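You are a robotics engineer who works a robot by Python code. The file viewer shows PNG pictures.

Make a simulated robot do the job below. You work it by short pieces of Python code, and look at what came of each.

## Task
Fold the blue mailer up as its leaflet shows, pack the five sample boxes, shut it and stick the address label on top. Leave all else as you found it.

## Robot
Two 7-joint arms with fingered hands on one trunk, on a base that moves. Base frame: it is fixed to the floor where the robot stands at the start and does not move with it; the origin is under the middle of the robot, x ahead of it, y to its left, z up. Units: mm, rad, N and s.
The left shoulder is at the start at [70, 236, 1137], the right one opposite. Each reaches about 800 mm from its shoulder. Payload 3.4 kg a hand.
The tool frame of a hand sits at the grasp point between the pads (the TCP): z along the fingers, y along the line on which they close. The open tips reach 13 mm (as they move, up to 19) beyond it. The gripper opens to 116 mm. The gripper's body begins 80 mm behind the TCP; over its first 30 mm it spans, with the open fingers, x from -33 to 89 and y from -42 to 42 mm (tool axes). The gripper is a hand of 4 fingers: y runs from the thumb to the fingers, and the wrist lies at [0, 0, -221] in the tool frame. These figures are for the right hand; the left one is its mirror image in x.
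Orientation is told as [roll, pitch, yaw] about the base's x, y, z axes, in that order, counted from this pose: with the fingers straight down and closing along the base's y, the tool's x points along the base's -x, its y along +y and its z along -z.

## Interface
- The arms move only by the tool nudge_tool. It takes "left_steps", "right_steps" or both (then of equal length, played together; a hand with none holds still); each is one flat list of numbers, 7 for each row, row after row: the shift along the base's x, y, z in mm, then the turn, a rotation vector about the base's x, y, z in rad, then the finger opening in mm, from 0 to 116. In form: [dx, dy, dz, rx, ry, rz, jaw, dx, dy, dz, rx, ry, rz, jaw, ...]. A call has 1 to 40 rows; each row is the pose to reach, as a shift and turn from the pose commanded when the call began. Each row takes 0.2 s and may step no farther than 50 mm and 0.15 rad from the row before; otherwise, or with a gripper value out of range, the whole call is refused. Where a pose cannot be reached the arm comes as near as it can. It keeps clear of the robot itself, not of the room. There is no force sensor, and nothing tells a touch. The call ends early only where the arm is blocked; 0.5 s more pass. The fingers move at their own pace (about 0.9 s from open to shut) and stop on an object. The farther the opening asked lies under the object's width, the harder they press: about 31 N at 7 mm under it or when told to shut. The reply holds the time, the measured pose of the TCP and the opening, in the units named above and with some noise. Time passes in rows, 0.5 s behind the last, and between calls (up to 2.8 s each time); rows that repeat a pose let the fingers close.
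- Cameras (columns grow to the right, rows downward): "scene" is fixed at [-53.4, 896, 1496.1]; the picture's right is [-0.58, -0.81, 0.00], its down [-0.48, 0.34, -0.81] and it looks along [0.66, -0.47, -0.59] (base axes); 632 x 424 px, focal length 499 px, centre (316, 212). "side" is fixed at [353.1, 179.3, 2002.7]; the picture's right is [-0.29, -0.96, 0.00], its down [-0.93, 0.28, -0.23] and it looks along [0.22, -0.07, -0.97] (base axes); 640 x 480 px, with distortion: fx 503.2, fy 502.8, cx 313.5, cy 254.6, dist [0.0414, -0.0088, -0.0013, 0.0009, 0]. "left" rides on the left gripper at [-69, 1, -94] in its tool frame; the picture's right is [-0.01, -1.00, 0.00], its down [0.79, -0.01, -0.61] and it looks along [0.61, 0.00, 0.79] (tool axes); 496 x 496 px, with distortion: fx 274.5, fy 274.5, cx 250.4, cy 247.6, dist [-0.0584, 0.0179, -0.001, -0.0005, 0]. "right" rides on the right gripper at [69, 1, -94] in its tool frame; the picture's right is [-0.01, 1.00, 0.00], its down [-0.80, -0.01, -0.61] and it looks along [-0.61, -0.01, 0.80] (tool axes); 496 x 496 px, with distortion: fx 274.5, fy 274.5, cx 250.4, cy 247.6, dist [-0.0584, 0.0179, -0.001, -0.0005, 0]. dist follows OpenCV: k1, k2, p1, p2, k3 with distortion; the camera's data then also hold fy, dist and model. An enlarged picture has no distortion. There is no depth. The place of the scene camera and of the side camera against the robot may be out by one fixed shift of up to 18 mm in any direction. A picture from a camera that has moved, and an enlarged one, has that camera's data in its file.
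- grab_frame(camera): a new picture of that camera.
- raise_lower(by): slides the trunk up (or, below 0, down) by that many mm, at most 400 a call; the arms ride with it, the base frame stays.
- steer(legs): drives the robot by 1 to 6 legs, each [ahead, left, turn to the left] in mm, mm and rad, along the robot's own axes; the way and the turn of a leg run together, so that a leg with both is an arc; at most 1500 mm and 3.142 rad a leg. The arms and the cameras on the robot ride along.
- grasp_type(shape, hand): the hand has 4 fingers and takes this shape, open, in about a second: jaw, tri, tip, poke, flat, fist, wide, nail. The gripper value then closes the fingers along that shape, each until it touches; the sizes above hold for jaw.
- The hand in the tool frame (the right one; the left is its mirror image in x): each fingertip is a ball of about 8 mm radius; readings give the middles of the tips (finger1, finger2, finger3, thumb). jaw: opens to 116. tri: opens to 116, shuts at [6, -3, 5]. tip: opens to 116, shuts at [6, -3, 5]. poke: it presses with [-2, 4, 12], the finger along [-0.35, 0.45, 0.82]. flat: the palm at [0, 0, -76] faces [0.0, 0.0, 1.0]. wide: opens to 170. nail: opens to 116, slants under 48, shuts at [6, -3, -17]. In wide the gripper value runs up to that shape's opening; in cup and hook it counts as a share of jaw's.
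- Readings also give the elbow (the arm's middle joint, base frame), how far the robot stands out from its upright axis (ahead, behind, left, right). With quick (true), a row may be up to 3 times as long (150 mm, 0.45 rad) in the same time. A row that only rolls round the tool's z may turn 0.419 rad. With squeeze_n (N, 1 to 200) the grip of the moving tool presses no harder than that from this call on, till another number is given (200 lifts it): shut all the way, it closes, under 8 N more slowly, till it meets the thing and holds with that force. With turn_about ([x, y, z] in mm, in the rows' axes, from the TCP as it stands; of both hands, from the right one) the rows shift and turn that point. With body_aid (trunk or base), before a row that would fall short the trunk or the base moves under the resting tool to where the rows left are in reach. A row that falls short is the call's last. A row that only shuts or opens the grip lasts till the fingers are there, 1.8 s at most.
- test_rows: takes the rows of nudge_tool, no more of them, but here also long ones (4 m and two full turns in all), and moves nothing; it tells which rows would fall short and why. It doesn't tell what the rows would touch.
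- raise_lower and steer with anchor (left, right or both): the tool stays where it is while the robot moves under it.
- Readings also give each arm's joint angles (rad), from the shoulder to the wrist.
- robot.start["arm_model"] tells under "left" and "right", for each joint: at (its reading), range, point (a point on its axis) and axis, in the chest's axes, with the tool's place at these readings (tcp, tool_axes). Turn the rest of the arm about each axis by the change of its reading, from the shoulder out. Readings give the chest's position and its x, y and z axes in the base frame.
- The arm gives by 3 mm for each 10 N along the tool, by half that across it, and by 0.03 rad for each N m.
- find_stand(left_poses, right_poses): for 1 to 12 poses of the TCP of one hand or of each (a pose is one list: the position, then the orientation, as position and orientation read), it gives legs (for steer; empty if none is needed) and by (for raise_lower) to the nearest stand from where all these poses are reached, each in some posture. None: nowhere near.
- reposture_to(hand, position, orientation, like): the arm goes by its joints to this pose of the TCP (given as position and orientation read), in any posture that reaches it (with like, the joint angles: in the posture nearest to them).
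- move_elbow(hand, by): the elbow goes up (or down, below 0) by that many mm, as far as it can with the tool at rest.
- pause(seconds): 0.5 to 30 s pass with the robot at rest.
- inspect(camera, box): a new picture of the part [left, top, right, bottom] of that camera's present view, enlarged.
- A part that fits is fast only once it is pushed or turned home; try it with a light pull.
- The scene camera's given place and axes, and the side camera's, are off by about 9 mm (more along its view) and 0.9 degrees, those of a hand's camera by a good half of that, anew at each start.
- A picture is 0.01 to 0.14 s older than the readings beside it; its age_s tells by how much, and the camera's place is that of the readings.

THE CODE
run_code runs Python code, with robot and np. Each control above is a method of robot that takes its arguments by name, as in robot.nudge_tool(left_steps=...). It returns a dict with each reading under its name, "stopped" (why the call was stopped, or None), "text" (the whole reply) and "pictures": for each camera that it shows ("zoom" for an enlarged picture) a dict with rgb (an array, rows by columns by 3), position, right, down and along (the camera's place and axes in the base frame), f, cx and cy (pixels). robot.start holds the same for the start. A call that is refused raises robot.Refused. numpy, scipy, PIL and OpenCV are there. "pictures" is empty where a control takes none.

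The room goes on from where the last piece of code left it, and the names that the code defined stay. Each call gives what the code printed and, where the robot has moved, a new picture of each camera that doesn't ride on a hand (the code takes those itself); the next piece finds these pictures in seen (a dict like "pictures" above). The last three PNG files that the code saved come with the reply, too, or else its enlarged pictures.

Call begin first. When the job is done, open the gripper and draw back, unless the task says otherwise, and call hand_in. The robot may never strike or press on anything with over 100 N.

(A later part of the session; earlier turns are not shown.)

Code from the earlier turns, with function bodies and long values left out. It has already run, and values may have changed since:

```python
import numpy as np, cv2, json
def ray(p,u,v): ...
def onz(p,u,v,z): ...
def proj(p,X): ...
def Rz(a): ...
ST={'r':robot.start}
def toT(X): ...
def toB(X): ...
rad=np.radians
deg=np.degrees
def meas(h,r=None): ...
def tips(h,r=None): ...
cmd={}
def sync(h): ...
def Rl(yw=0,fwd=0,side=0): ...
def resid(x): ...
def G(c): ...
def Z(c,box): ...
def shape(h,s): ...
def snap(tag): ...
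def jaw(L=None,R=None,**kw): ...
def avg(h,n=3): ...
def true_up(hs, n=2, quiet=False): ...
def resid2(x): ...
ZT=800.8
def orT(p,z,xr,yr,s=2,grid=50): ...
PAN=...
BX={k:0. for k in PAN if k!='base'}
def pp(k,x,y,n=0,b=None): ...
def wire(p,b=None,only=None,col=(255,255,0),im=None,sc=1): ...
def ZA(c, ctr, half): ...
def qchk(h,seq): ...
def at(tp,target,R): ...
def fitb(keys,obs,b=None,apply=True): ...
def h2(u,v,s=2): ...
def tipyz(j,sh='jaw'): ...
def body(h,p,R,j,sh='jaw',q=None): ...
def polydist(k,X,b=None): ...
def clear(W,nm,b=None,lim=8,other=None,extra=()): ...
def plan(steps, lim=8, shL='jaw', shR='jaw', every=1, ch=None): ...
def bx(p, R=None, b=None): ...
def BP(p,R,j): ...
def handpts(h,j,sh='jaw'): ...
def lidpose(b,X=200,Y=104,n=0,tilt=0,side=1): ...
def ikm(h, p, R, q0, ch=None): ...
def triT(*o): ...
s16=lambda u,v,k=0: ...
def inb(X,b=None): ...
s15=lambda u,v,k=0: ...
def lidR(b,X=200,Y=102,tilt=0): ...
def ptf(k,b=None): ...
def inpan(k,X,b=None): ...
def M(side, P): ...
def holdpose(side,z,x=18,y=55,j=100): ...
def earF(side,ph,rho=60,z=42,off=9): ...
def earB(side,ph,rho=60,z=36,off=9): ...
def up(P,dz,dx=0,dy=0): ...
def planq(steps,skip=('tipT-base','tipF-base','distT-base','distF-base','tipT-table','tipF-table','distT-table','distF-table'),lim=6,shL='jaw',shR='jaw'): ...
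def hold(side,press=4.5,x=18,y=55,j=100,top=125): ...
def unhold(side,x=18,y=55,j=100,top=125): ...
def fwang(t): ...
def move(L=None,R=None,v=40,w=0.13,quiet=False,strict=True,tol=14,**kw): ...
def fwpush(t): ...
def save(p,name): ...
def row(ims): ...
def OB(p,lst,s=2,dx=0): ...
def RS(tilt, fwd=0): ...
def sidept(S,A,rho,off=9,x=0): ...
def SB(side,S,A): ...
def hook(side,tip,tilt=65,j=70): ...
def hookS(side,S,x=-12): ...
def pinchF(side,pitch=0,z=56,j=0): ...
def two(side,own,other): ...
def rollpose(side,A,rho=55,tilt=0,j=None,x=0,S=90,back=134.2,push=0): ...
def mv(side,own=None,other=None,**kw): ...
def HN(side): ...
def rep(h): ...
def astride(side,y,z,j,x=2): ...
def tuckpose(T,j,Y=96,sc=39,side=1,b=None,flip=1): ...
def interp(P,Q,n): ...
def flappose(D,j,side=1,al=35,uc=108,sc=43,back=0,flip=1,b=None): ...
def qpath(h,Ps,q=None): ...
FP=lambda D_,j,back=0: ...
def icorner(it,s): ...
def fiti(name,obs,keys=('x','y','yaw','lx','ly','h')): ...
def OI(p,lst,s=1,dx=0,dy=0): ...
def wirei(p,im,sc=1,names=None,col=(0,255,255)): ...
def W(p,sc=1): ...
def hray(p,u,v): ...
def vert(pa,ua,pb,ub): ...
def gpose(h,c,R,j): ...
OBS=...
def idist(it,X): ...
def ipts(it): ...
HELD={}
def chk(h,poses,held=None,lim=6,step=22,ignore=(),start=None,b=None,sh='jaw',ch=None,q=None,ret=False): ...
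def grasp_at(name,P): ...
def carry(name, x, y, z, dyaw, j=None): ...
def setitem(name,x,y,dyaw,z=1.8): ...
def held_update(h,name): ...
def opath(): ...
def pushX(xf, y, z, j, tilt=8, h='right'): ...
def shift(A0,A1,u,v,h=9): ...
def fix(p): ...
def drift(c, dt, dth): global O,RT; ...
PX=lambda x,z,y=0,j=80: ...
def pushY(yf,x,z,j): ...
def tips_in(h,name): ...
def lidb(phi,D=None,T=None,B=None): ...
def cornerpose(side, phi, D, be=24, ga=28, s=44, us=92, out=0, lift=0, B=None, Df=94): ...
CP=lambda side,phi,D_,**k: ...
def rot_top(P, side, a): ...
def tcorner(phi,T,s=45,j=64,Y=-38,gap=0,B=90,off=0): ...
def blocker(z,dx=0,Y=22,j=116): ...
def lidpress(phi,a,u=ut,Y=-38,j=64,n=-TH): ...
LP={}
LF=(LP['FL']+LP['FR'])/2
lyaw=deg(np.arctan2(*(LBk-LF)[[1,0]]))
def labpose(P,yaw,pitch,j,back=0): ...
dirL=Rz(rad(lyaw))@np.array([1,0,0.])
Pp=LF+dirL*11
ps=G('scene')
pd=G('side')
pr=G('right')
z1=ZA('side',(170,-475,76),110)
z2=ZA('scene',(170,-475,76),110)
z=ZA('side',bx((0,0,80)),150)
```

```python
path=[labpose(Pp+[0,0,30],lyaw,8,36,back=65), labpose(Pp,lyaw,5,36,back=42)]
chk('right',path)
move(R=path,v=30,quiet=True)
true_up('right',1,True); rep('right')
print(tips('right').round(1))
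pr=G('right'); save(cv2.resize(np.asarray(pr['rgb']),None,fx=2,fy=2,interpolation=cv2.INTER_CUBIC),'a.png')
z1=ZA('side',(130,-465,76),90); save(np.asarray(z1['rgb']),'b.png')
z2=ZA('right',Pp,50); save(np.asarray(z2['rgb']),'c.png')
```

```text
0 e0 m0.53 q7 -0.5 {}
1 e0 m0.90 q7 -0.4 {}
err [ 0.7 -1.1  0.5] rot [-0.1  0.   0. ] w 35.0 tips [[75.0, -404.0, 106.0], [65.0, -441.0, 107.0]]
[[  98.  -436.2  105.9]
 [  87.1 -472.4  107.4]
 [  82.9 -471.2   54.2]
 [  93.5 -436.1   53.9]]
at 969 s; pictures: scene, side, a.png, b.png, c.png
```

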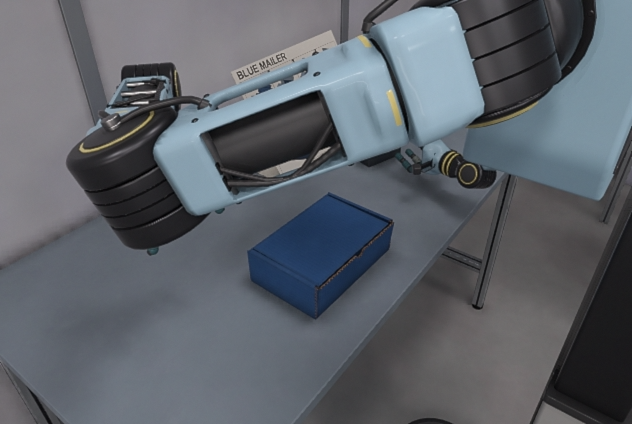

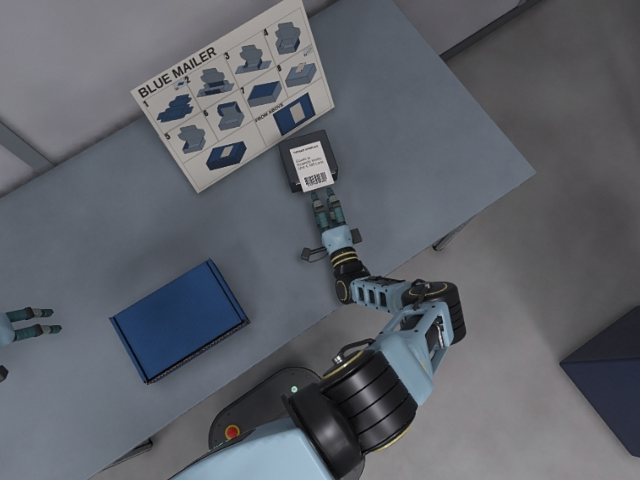

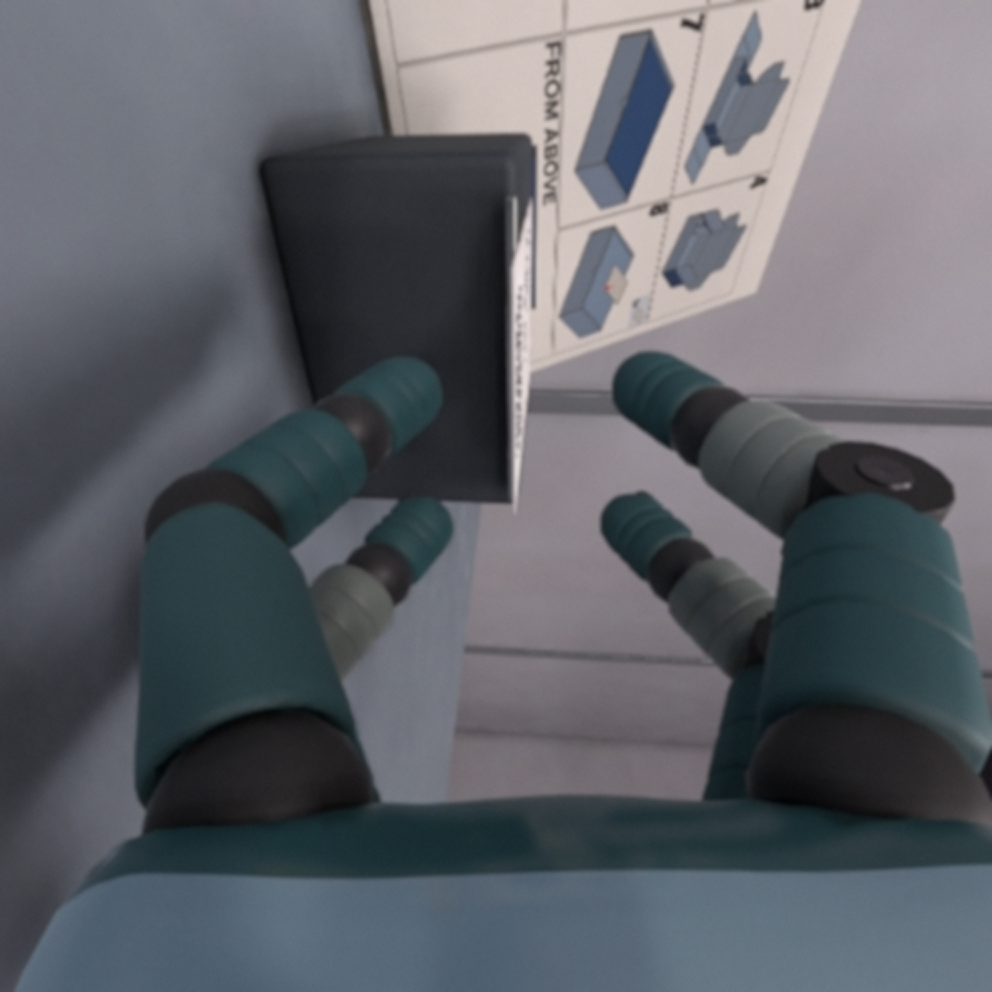

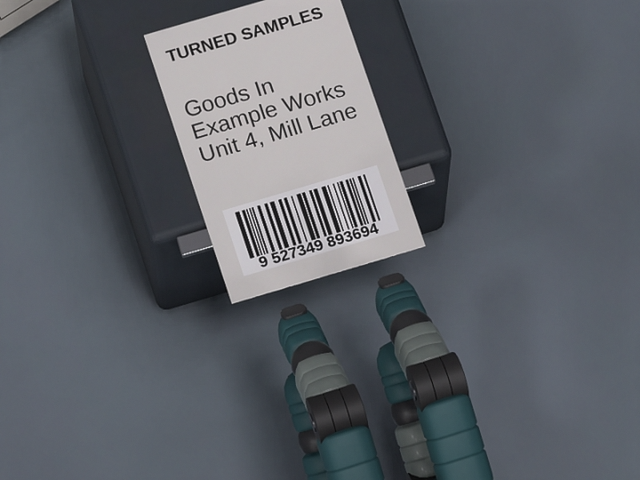

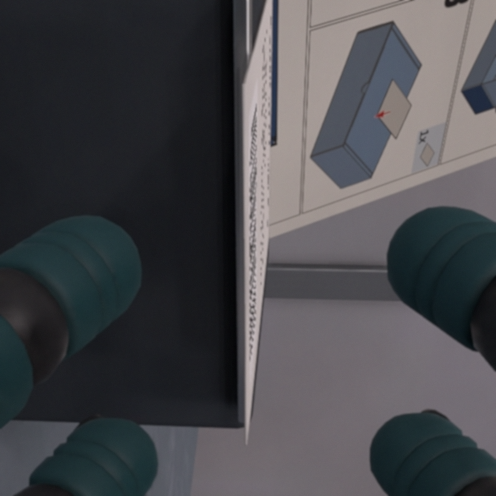

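```python
for k in ['FL','FR','BL','BR','lipL','lipR']:
    print(k, proj(z2,toB(LP[k]))[0].round(1), proj(z1,toB(LP[k]))[0].round(1), (proj(pr,toB(LP[k]))[0]*2).round(1))
print('tips in side',[proj(z1,toB(t))[0].round(0) for t in tips('right')])
print('tips in right',[proj(z2,toB(t))[0].round(0) for t in tips('right')])
print('FR',triT((z2,247,443),(z1,425,246)))
print('FL',triT((z2,243,86),(z1,232,303)))
z3=Z('right',[236,90,286,170]); z4=Z('right',[236,200,286,280])
save(row([np.asarray(z3['rgb']),np.asarray(z4['rgb'])]),'a.png')
```

```text
FL [245.4  63.1] [233.3 301.7] [513.7 252.7]
FR [240.9 436. ] [428.3 243.6] [510.7 509.1]
BL [288.5 -41.2] [141.6  36.2] [543.  183.1]
BR [271.6 227.3] [336.  -21.8] [531.9 364.6]
lipL [239.7 -42.3] [183.3 253.8] [509.6 182.2]
lipR [247.  413.9] [437.8 178.5] [515.  493.8]
tips in side [array([309., 323.]), array([409., 292.]), array([407., 353.]), array([314., 381.])]
tips in right [array([440., 261.]), array([416., 461.]), array([109., 462.]), array([ 83., 270.])]
FR (array([ 106.8, -495.9,   76.6]), 1.1)
FL (array([ 128.8, -425.3,   75.3]), 2.0)
at 969 s; pictures: a.png
```

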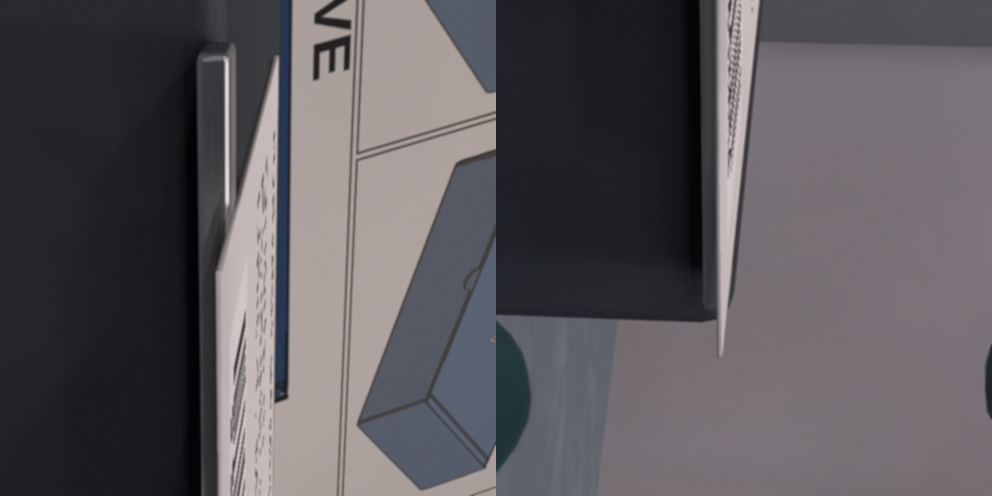

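```python
latL=np.array([-dirL[1],dirL[0],0])
Pp2=Pp-latL*3+np.array([0,0,0.1])-dirL*0.5
tp=tips('right'); print('tip mean',tp.mean(0).round(1),'want',(Pp-cmd['right'][1][:,2]*42).round(1))
move(R=[labpose(Pp2,lyaw,5,24,back=20),labpose(Pp2,lyaw,4,20)],v=15,quiet=True)
rep('right'); tp=tips('right'); print(tp.round(1),tp.mean(0).round(1),Pp2.round(1))
z1=ZA('side',(130,-465,76),70)
z2=ZA('right',Pp2,45)
save(row([np.asarray(z1['rgb']),np.asarray(z2['rgb'])]),'a.png')
```

```text
tip mean [  90.4 -454.    80.4] want [  89.5 -452.3   79.5]
err [-1.7 -1.9  2.3] rot [-0.1  0.1 -0.4] w 23.2 tips [[110.0, -417.0, 96.0], [100.0, -454.0, 99.0]]
[[ 132.5 -450.4   95.9]
 [ 121.4 -486.8   98.5]
 [ 119.1 -486.4   59.5]
 [ 129.3 -450.9   60.2]] [ 125.6 -468.6   78.5] [ 128.4 -466.6   75.9]
at 970 s; pictures: scene, side, a.png
```

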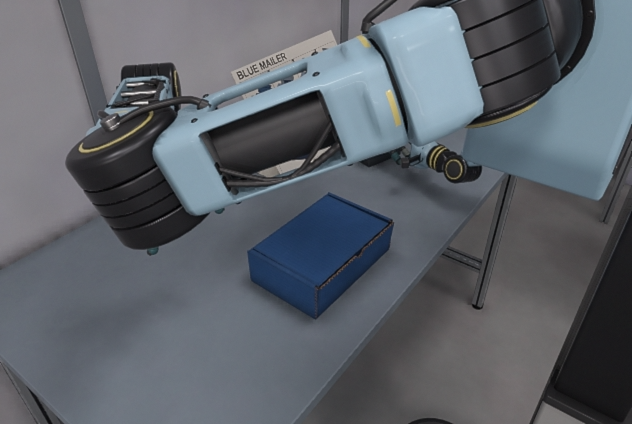

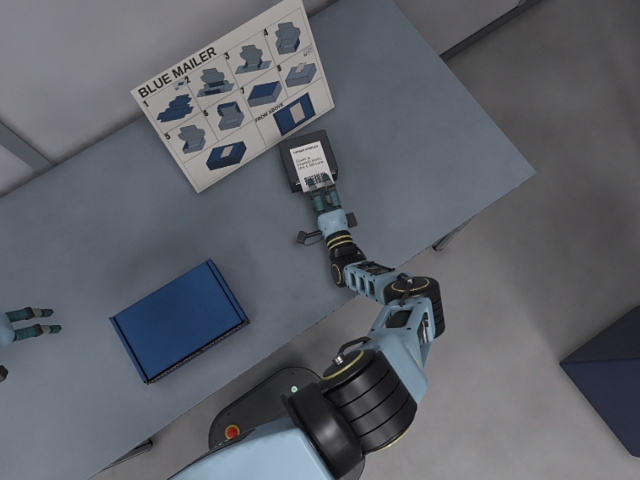

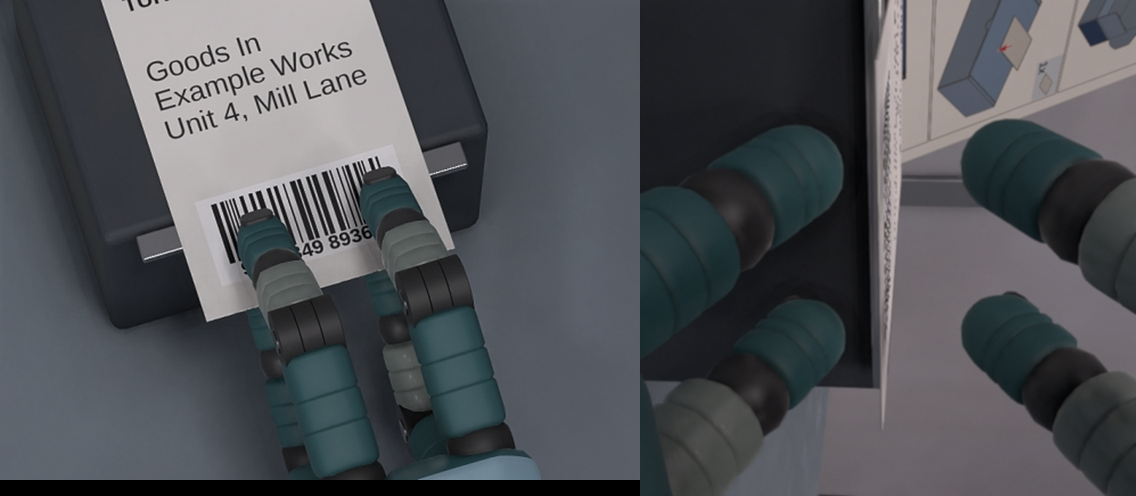

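```python
sync('right'); cmd['right'][2]=20
Pp2[2]=75.0
move(R=[labpose(Pp2,lyaw,4,20)],v=10,quiet=True)
rep('right'); tp=tips('right'); print(tp.round(1),tp.mean(0).round(1),Pp2.round(1))
z1=ZA('side',(130,-465,76),70)
z2=ZA('right',Pp2,45)
save(row([np.asarray(z1['rgb']),np.asarray(z2['rgb'])]),'a.png')
```

```text
err [ 2.7  0.3 -0.2] rot [-0.1  0.1  0.2] w 23.1 tips [[114.0, -415.0, 93.0], [105.0, -452.0, 95.0]]
[[ 136.8 -448.2   92.5]
 [ 126.  -484.6   95.1]
 [ 123.8 -484.2   56.1]
 [ 133.5 -448.7   56.8]] [ 130.  -466.4   75.1] [ 128.4 -466.6   75. ]
at 971 s; pictures: scene, side, a.png
```

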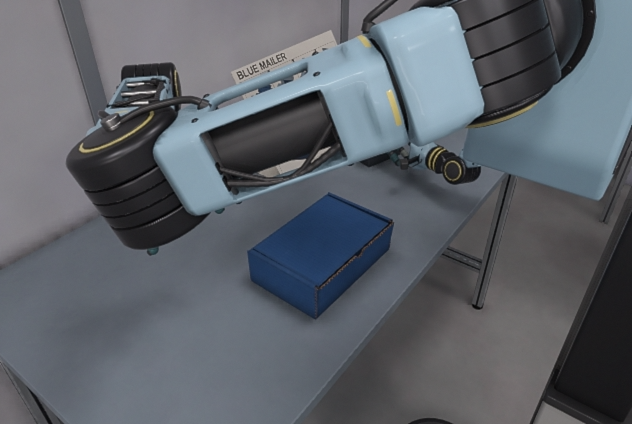

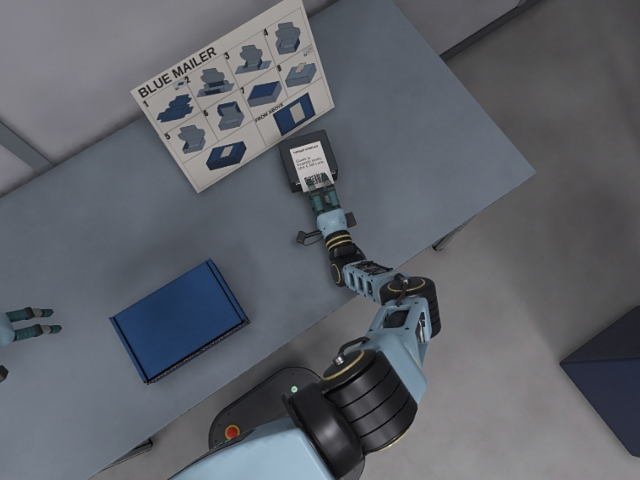

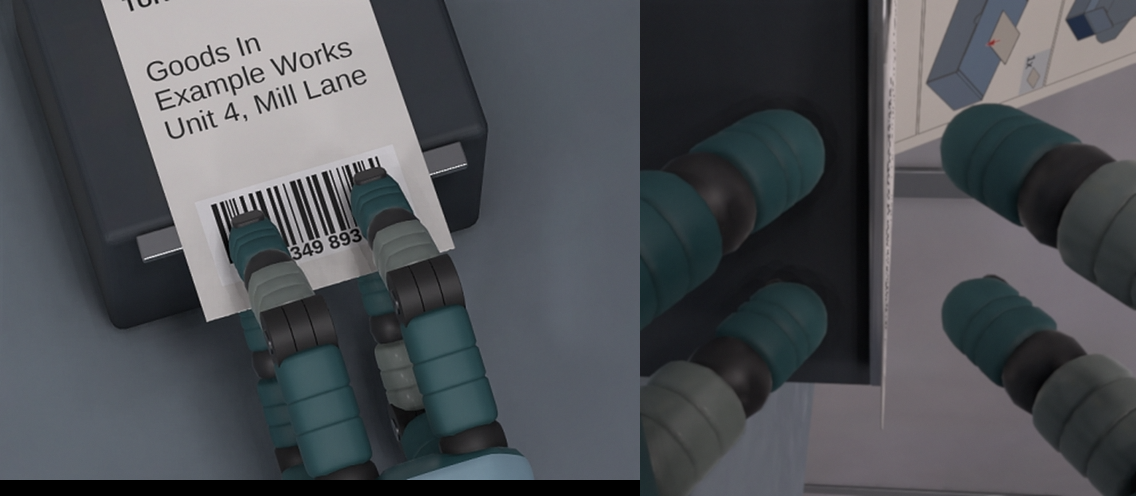

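```python
zb=ZA('side',(190,-480,76),100)   # printer before
move(R=[(None,None,0)]*5,quiet=True,squeeze_n=7)
rep('right'); tp=tips('right'); print(tp.round(1),tp.mean(0).round(1))
z1=ZA('side',(190,-480,76),100)
z2=ZA('right',Pp2+dirL*10,60)
save(row([np.asarray(z1['rgb']),np.asarray(z2['rgb'])]),'a.png')
```

```text
err [ 3.1 -0.   0.2] rot [-0.2  0.2  0.2] w 0.2 tips [[114.0, -416.0, 81.0], [106.0, -452.0, 81.0]]
[[ 136.3 -449.    81.4]
 [ 127.7 -485.    81.5]
 [ 125.7 -484.6   69.4]
 [ 135.1 -449.4   70. ]] [ 131.2 -467.    75.6]
at 973 s; pictures: scene, side, a.png
```

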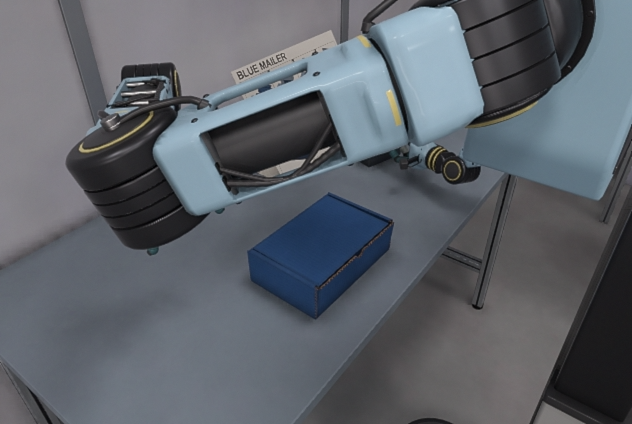

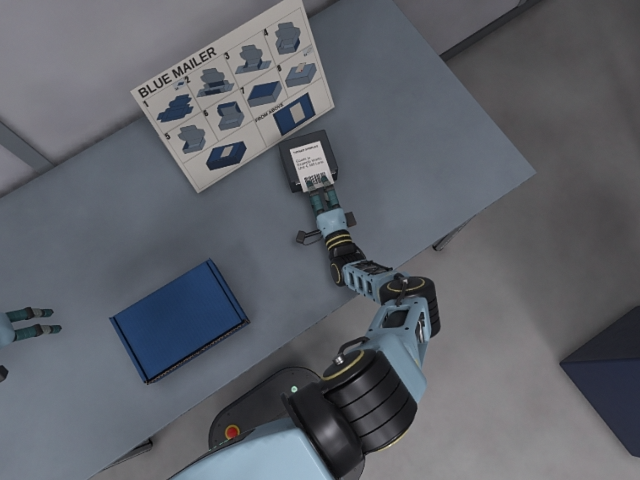

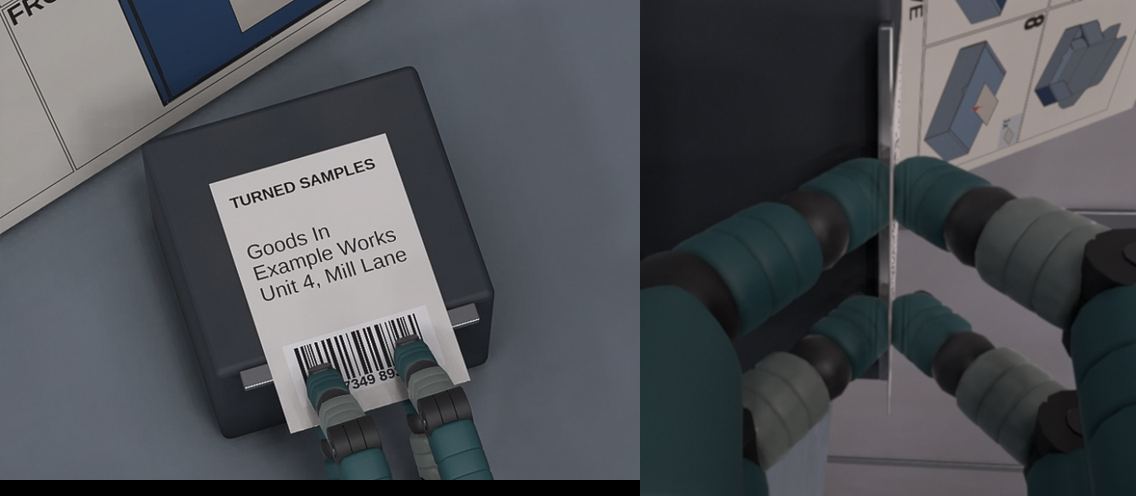

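```python
p0=cmd['right'][0].copy()
move(R=[(p0-dirL*8+[0,0,5],None,0)],v=3,quiet=True)
rep('right'); tp=tips('right'); print(tp.mean(0).round(1))
z1=ZA('side',(190,-480,76),100)
z2=ZA('right',Pp2+dirL*10,60)
save(row([np.asarray(z1['rgb']),np.asarray(z2['rgb'])]),'a.png')
```

```text
err [ 2.6  0.5 -1.2] rot [ 0.1 -0.1  0.1] w 0.2 tips [[105.0, -413.0, 85.0], [98.0, -450.0, 85.0]]
[ 123.  -464.4   79.1]
at 974 s; pictures: scene, side, a.png
```

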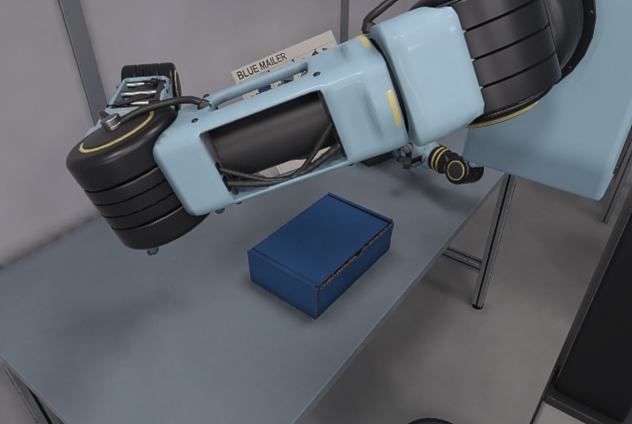

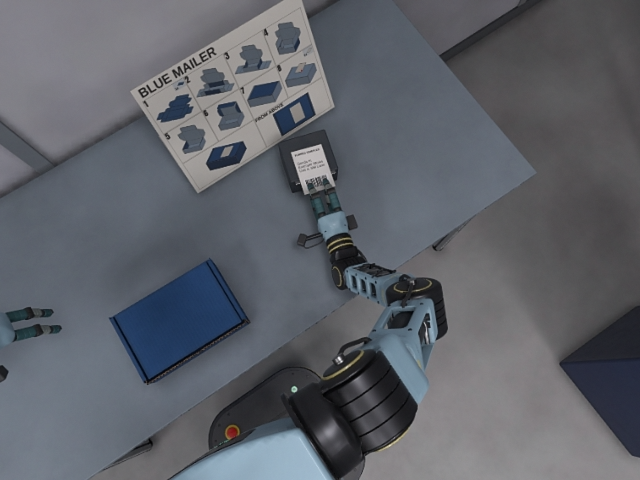

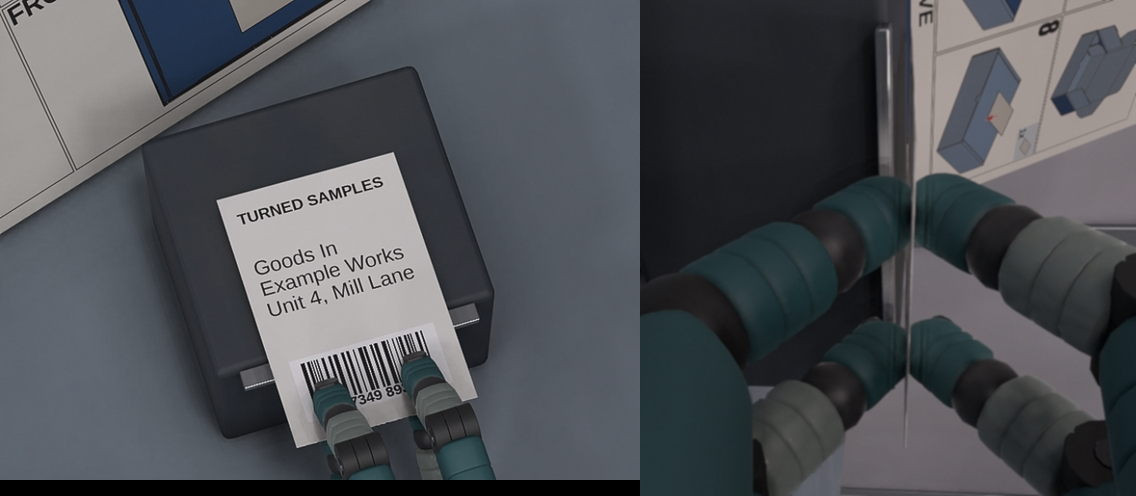

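```python
p0=cmd['right'][0].copy()
move(R=[(p0-dirL*6+[0,0,15],None,0),(p0-dirL*20+[0,0,45],None,0)],v=8,quiet=True)
rep('right'); tp=tips('right'); print(tp.mean(0).round(1))
z1=ZA('side',(160,-475,120),100)
pr=G('right')
save(row([np.asarray(z1['rgb']),np.asarray(pr['rgb'])]),'a.png')
z3=ZA('left',(150,-470,115),110); save(np.asarray(z3['rgb']),'b.png')
```

```text
err [ 2.4 -0.3 -0.3] rot [ 0.3 -0.1  0.1] w 0.2 tips [[86.0, -409.0, 131.0], [78.0, -446.0, 131.0]]
[ 103.6 -459.7  125. ]
at 976 s; pictures: scene, side, a.png, b.png
```

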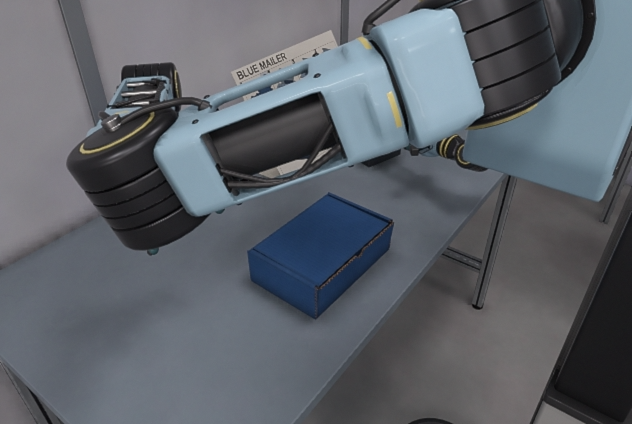

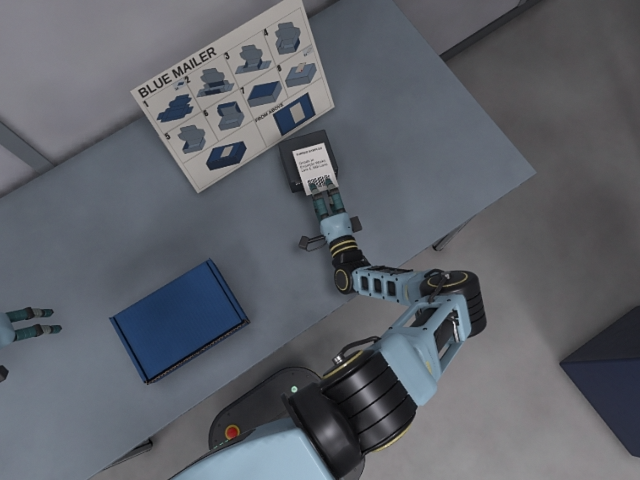

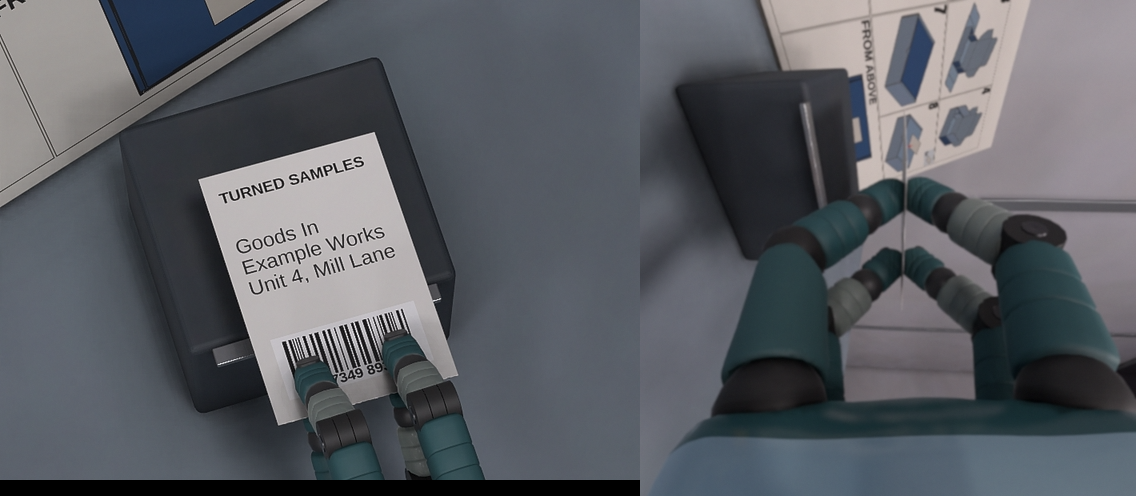

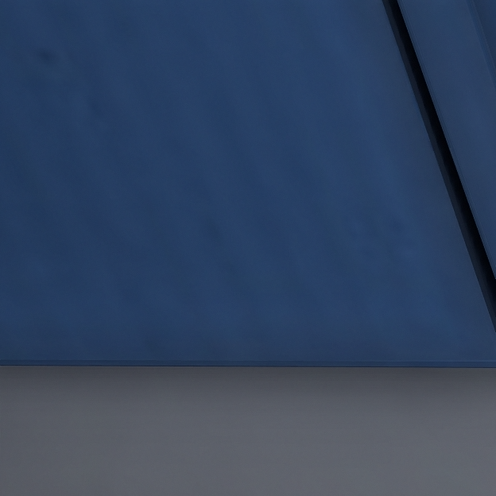

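```python
HELD['label']=np.array([[x,0,z] for x in np.linspace(-38,38,5) for z in np.linspace(-9,102,8)])
path=[labpose((70,-420,150),lyaw,8,0),labpose((40,-280,175),-8,18,0),labpose(bx((-44,0,165)),-2,24,0)]
chk('right',path,held='label',lim=15)
move(R=path,v=25,quiet=True)
true_up('right',1,True); rep('right')
z1=ZA('side',bx((0,0,100)),150); pr=G('right'); pl=G('left')
save(np.asarray(z1['rgb']),'a.png'); save(row([np.asarray(pr['rgb']),np.asarray(pl['rgb'])]),'b.png')
```

```text
0 e0 m0.86 q7 -0.7 {}
1 e0 m0.47 q7 -1.1 {}
2 e0 m0.46 q7 -1.6 {}
err [0.8 1.3 1.2] rot [-0.3  0.   0.1] w 0.2 tips [[-41.0, 20.0, 172.0], [-42.0, -18.0, 172.0]]
at 982 s; pictures: scene, side, a.png, b.png
```

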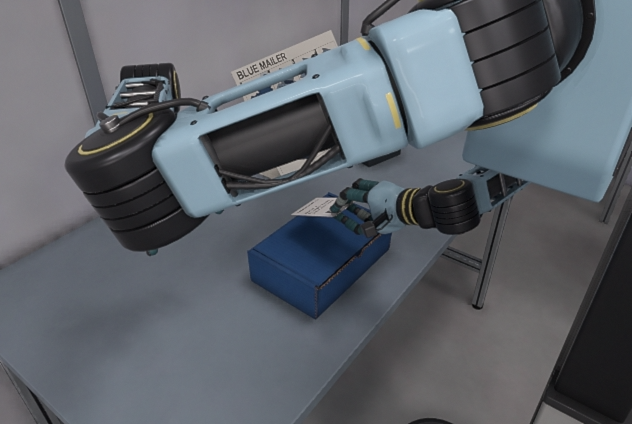

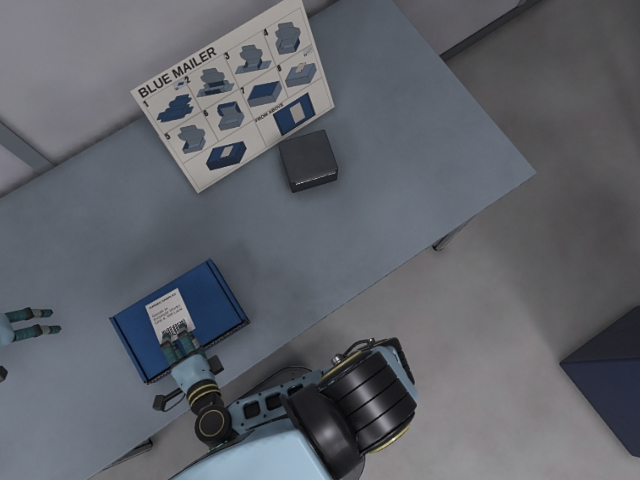

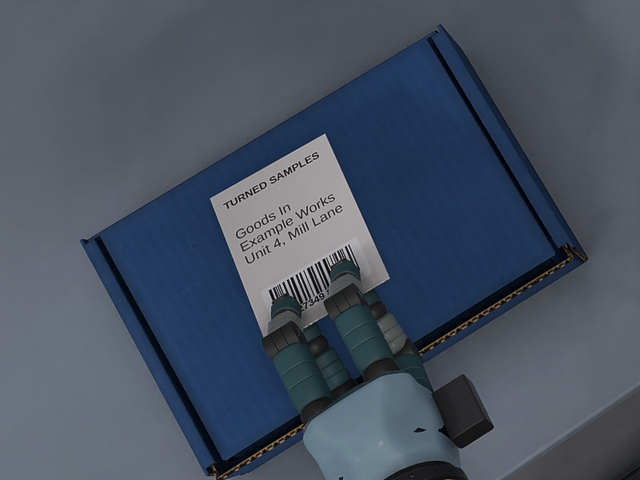

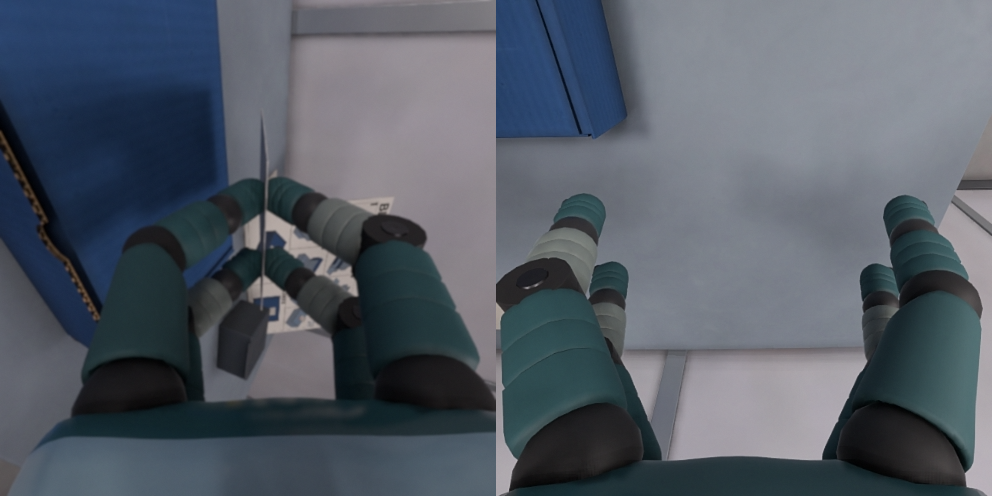

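```python
print(ST['r']['left_joint angles'])
for yw in [0,45,70,90,110]:
    R=Rz(rad(-2))@Rl(yw)
    print('yw',yw,'cam',(R@np.array([-69,1,-94.])).round(0))
    chk('left',[gpose('left',bx((60,130,190)),R,0),gpose('left',bx((48,60,150)),R,0),gpose('left',bx((46,0,92)),R,0)],lim=10)
# label corners in hand
p,Rm=meas('right'); n=Rm[:,1]
def onpl(pic,u,v,p,n):
    o,d=ray(pic,u,v); o=toT(o); return o+d*((p-o)@n)/(d@n)
C={k:onpl(z1,u,v,p,n) for k,(u,v) in dict(BL=(210,197),BR=(325,134),FR=(389,278)).items()}
for k in C: print(k,inb(C[k]).round(1),((C[k]-p)@Rm).round(1))
for k,(u,v) in dict(lBL=(101,236),lBR=(428,39),lFR=(557,257),lFL=(222,460)).items(): print(k,inb(toT(onz(z1,u,v,ZT+80))).round(1))
print([proj(z1,toB(t))[0].round(0) for t in tips('right')])
```

```text
[1.087, 0.78, -1.325, 1.546, 1.23, -1.461, -0.86]
yw 0 cam [-69.   1.  94.]
0 e0 m0.59 q7 -0.5 {}
1 e0 m0.61 q7 -0.4 {}
2 e0 m0.46 q7 -0.5 {'cam-other distF': 7, 'cam-other tipF': 11, 'tipT-L': 5, 'tipF-L': 5, 'cam-other tipT': 20}
yw 45 cam [-48.  50.  94.]
0 e0 m0.60 q7 -1.3 {}
1 e0 m0.62 q7 -1.2 {}
2 e0 m0.46 q7 -1.3 {'tipT-L': 5, 'tipF-L': 5}
yw 70 cam [-22.  65.  94.]
0 e0 m0.60 q7 -1.7 {}
1 e0 m0.64 q7 -1.7 {}
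2 e0 m0.46 q7 -1.7 {'tipT-L': 5, 'tipF-L': 6}
yw 90 cam [ 1. 69. 94.]
0 e0 m0.60 q7 -2.1 {}
1 e0 m0.65 q7 -2.0 {}
2 e0 m0.46 q7 -2.1 {'tipT-L': 6, 'tipF-L': 6}
yw 110 cam [25. 64. 94.]
0 e0 m0.58 q7 -2.4 {}
1 e0 m0.61 q7 -2.3 {}
2 e0 m0.46 q7 -2.4 {'tipT-L': 5, 'tipF-L': 6}
BL [-37.6 110.  162.9] [108.7   0.   11.1]
BR [-16.7  41.8 154.1] [40.6  0.  33.9]
FR [-113.6   14.2  197.4] [ 12.9   0.  -72.3]
lBL [ 78.6 114.2  80. ]
lBR [  79.9 -114.9   80. ]
lFR [ -80.5 -114.6   80. ]
lFL [-78.3 113.8  80. ]
[array([289., 309.]), array([349., 274.]), array([357., 282.]), array([300., 317.])]
at 982 s; pictures: none, as the robot has not moved
```

```python
def onpl(pic,u,v,p,n):
    o,d=ray(pic,u,v); d=toT(o+d*100)-toT(o); o=toT(o); return o+d*((p-o)@n)/(d@n)
C={k:onpl(z1,u,v,p,n) for k,(u,v) in dict(BL=(210,197),BR=(325,134),FR=(389,278)).items()}
for k in C: print(k,inb(C[k]).round(1),((C[k]-p)@Rm).round(1))
RL=Rz(rad(-2))@Rl(90)
pathL=[gpose('left',bx((60,150,200)),RL,60),gpose('left',bx((40,95,160)),RL,116)]
chk('left',pathL,lim=20)
move(L=pathL,quiet=True)
pl=G('left'); save(cv2.resize(wire(pl,only=['L']),None,fx=2,fy=2,interpolation=cv2.INTER_CUBIC),'a.png')
```

```text
BL [ 51.5  37.7 123.7] [ 36.5   0.  108.5]
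BR [ 47.9 -37.9 125.9] [-39.1   0.  104.4]
FR [-55.9 -35.5 172.1] [-36.8   0.   -9.2]
0 e0 m0.60 q7 -2.1 {}
1 e0 m0.64 q7 -2.0 {}
at 986 s; pictures: scene, side, a.png
```

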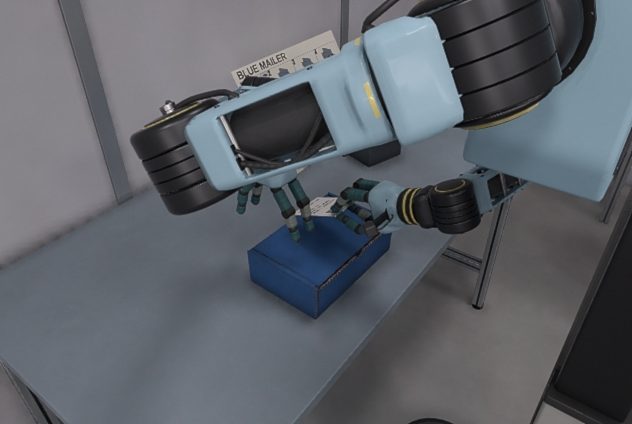

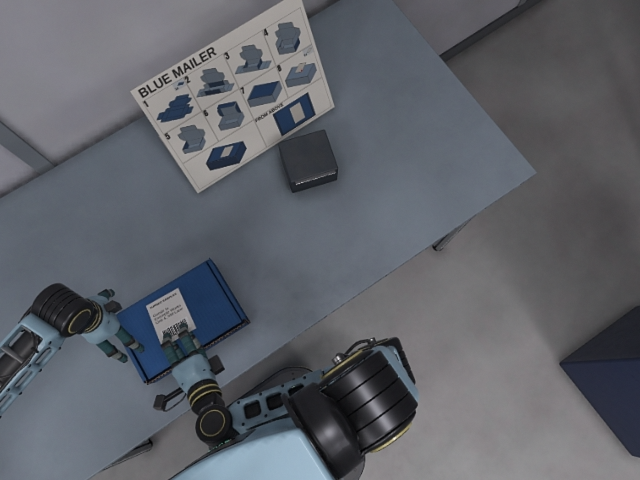

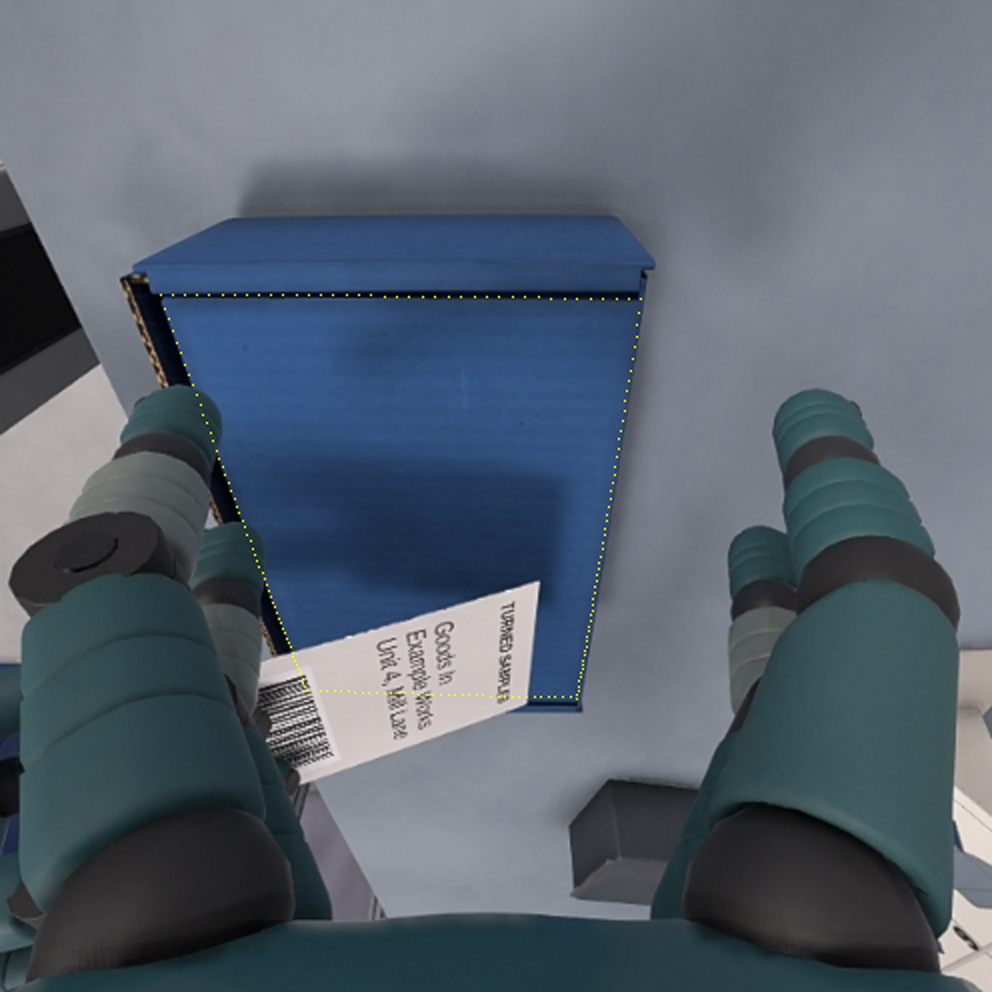

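```python
zl=Z('left',[120,270,290,410]); save(np.asarray(zl['rgb']),'a.png')
z1=ZA('side',bx((0,0,140)),80); save(np.asarray(z1['rgb']),'b.png')
z2=ZA('right',cmd['right'][0]+cmd['right'][1][:,2]*40,90); save(np.asarray(z2['rgb']),'c.png')
```

```text
at 986 s; pictures: a.png, b.png, c.png
```

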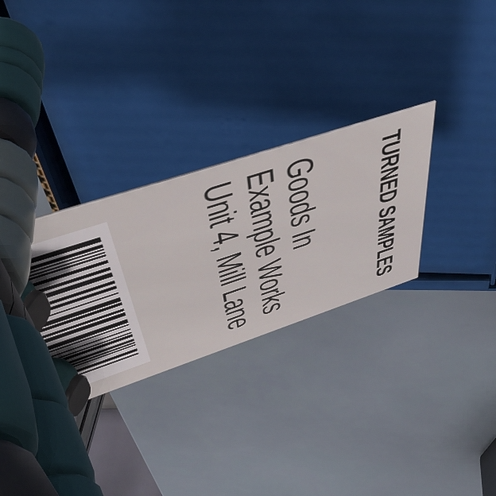

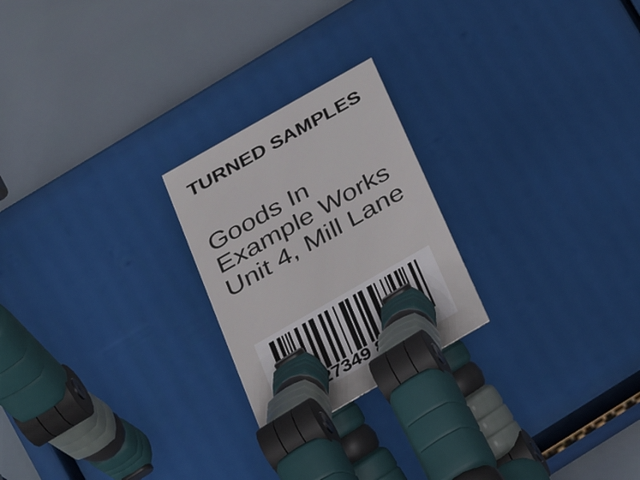

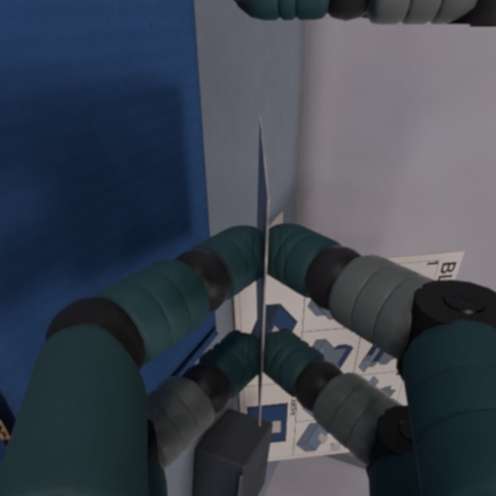

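```python
p,Rm=meas('right')
for k,a,b in [('BL',(436,100),(162,176)),('BR',(418,277),(372,58))]:
    X,e=triT((zl,)+a,(z1,)+b); print(k,inb(X).round(1),e,((X-p)@Rm).round(1))
X,e=triT((zl,436,100),(z1,162,176),(z2,260,117)); print(inb(X).round(1),e)
BLc=triT((zl,436,100),(z1,162,176))[0]; BRc=triT((zl,418,277),(z1,372,58))[0]
Pc=tips('right').mean(0); print('pinch',inb(Pc).round(1))
n=np.cross(BLc-Pc,BRc-Pc); n/=np.linalg.norm(n); print('n',n.round(3), 'tilt',deg(np.arccos(abs(n[2]))))
FRc=onpl(z1,490,321,Pc,n); print('FR',inb(FRc).round(1),'len',np.linalg.norm(FRc-BRc),'wid',np.linalg.norm(BLc-BRc))
print('far-pinch',np.linalg.norm((BLc+BRc)/2-Pc))
d=inb(BRc)-inb(FRc); print('yaw of long edge in box',deg(np.arctan2(d[1],d[0])))
d=inb(BLc)-inb(BRc); print('yaw of far edge',deg(np.arctan2(-d[0],d[1])))
```

```text
BL [ 50.1  35.8 127.4] 0.8 [ 36.1   2.2 106.4]
BR [ 48.2 -39.8 127.2] 1.0 [-39.5   0.8 104.9]
[ 49.9  35.2 128.8] 1.7
pinch [-44.3  -0.9 167.4]
n [-0.394  0.026 -0.919] tilt 23.240725167775704
FR [-56.7 -37.4 172.3] len 114.26122537060691 wid 75.63425150022971
far-pinch 101.69921751941844
yaw of long edge in box -1.3112486857270704
yaw of far edge -1.410944955355723
at 986 s; pictures: none, as the robot has not moved
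```

```python
def larc(th,pitch,j=0,dz=0,dx=0,dy=0):
    return labpose(bx((58-101.7*np.cos(rad(th))+dx,dy,80.3+101.7*np.sin(rad(th))+dz)),-0.65,pitch,j)
for pt in (26,29,32,35):
    print('pitch',pt); chk('right',[larc(23.3,24),larc(9.8,pt),larc(9.8,pt,8),larc(9.8,pt,8,dx=-25)],lim=8)
move(R=[larc(23.3,24,dz=7)],v=15,quiet=True); true_up('right',1,True); rep('right')
print(inb(tips('right').mean(0)).round(1), inb(larc(23.3,24,dz=7)[0]+larc(23.3,24)[1][:,2]*4.7).round(1))
pl=G('left'); zl=Z('left',[110,190,310,390]); z1=ZA('side',bx((0,0,90)),150)
save(row([np.asarray(zl['rgb']),np.asarray(z1['rgb'])]),'a.png')
```

```text
pitch 26
0 e0 m0.70 q7 -1.5 {}
1 e0 m0.71 q7 -1.4 {'distT-F': -1, 'tipT-L': 8, 'distT-L': 3, 'distT-T': 3}
2 e0 m0.71 q7 -1.4 {'distT-F': -3, 'tipT-L': 2, 'distT-L': -2, 'distT-T': -2}
3 e0 m0.71 q7 -1.4 {'distT-F': -3, 'tipT-L': 2, 'distT-L': 0, 'distT-T': 0, 'tipT-F': 6, 'tipT-T': 3}
pitch 29
0 e0 m0.70 q7 -1.5 {}
1 e0 m0.72 q7 -1.5 {'distT-F': 2, 'distT-L': 4, 'distT-T': 4}
2 e0 m0.72 q7 -1.5 {'distT-F': -2, 'tipT-L': 2, 'distT-L': 0, 'distT-T': 0}
3 e0 m0.72 q7 -1.5 {'distT-F': -2, 'tipT-L': 2, 'distT-L': 1, 'distT-T': 2, 'tipT-F': 6, 'tipT-T': 3}
pitch 32
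0 e0 m0.70 q7 -1.5 {}
1 e0 m0.67 q7 -1.5 {'distT-F': 4, 'distT-L': 6, 'distT-T': 6}
2 e0 m0.67 q7 -1.5 {'distT-F': 0, 'tipT-L': 2, 'distT-L': 2, 'distT-T': 2}
3 e0 m0.70 q7 -1.5 {'distT-F': 0, 'tipT-L': 3, 'distT-L': 2, 'distT-T': 3, 'tipT-F': 5, 'tipT-T': 3}
pitch 35
0 e0 m0.70 q7 -1.5 {}
1 e0 m0.60 q7 -1.6 {'distT-F': 6, 'distT-L': 8}
2 e0 m0.60 q7 -1.6 {'distT-F': 2, 'tipT-L': 3, 'distT-L': 3, 'distT-T': 4}
3 e0 m0.62 q7 -1.6 {'distT-F': 1, 'tipT-L': 3, 'distT-L': 3, 'distT-T': 3, 'tipT-F': 5, 'tipT-T': 3}
err [ 0.2 -0.3  1.9] rot [ 0.3 -0.1 -0. ] w 0.2 tips [[-34.0, 18.0, 136.0], [-34.0, -19.0, 135.0]]
[-35.8  -0.9 129.8] [-35.4  -0.  127.5]
at 988 s; pictures: scene, side, a.png
```

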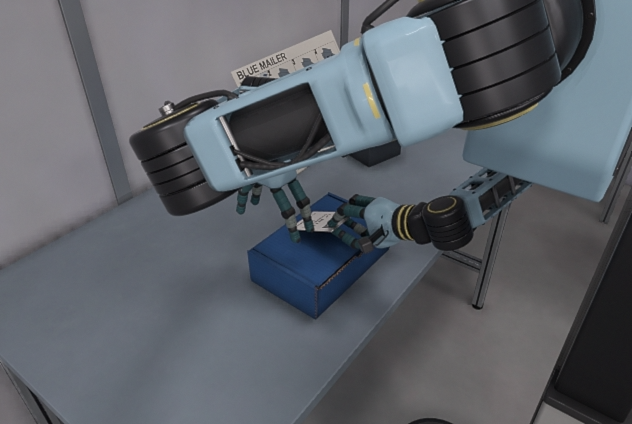

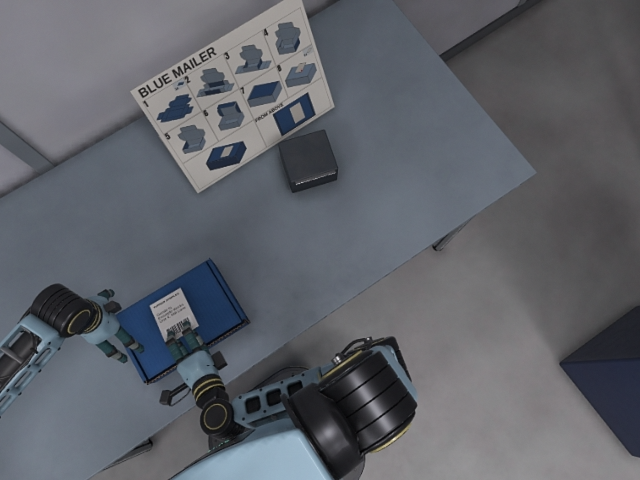

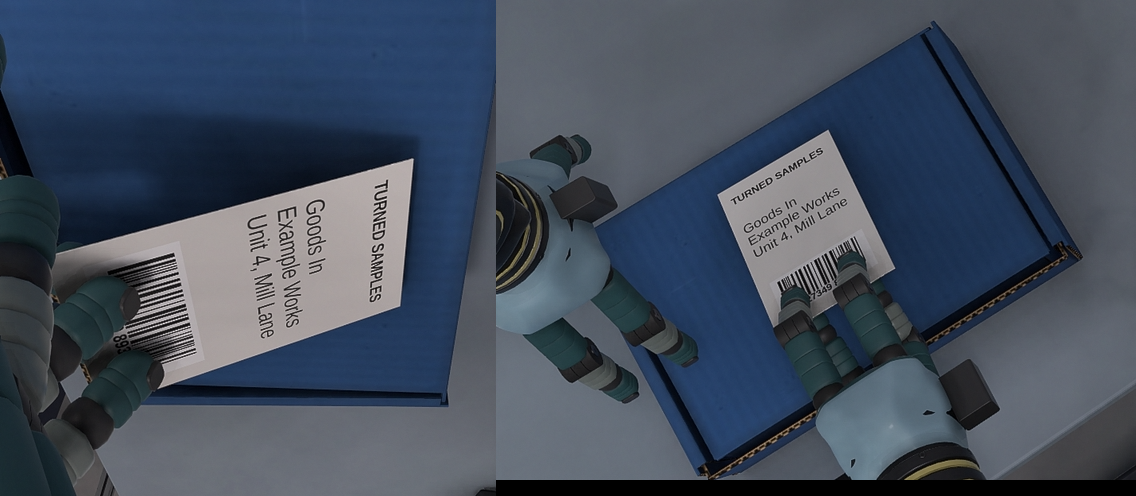

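```python
for k,a,b in [('BL',(413,158),(718-496,193)),('BR',(401,306),(828-496,130))]:
    X,e=triT((zl,)+a,(z1,)+b); print(k,inb(X).round(1),e)
move(R=[larc(23.3,24,dz=-1.5,dy=0.5),larc(20,25,dz=-1.5,dy=0.5),larc(17,27,dz=-1.5,dy=0.5)],v=4,quiet=True,squeeze_n=3); rep('right')
print(inb(tips('right').mean(0)).round(1))
zl=Z('left',[110,190,310,390]); z1=ZA('side',bx((0,0,90)),150); z2=ZA('right',cmd['right'][0]+cmd['right'][1][:,2]*30,80)
save(row([np.asarray(zl['rgb']),np.asarray(z1['rgb']),np.asarray(z2['rgb'])]),'a.png')
```

```text
BL [57.9 35.9 89.3] 0.4
BR [ 57.3 -38.7  89.3] 1.3
err [-0.7 -1.1  0.1] rot [ 0.5 -0.1  0.3] w 0.2 tips [[-37.0, 18.0, 116.0], [-37.0, -19.0, 114.0]]
[-40.   -0.8 108.8]
at 990 s; pictures: scene, side, a.png
```

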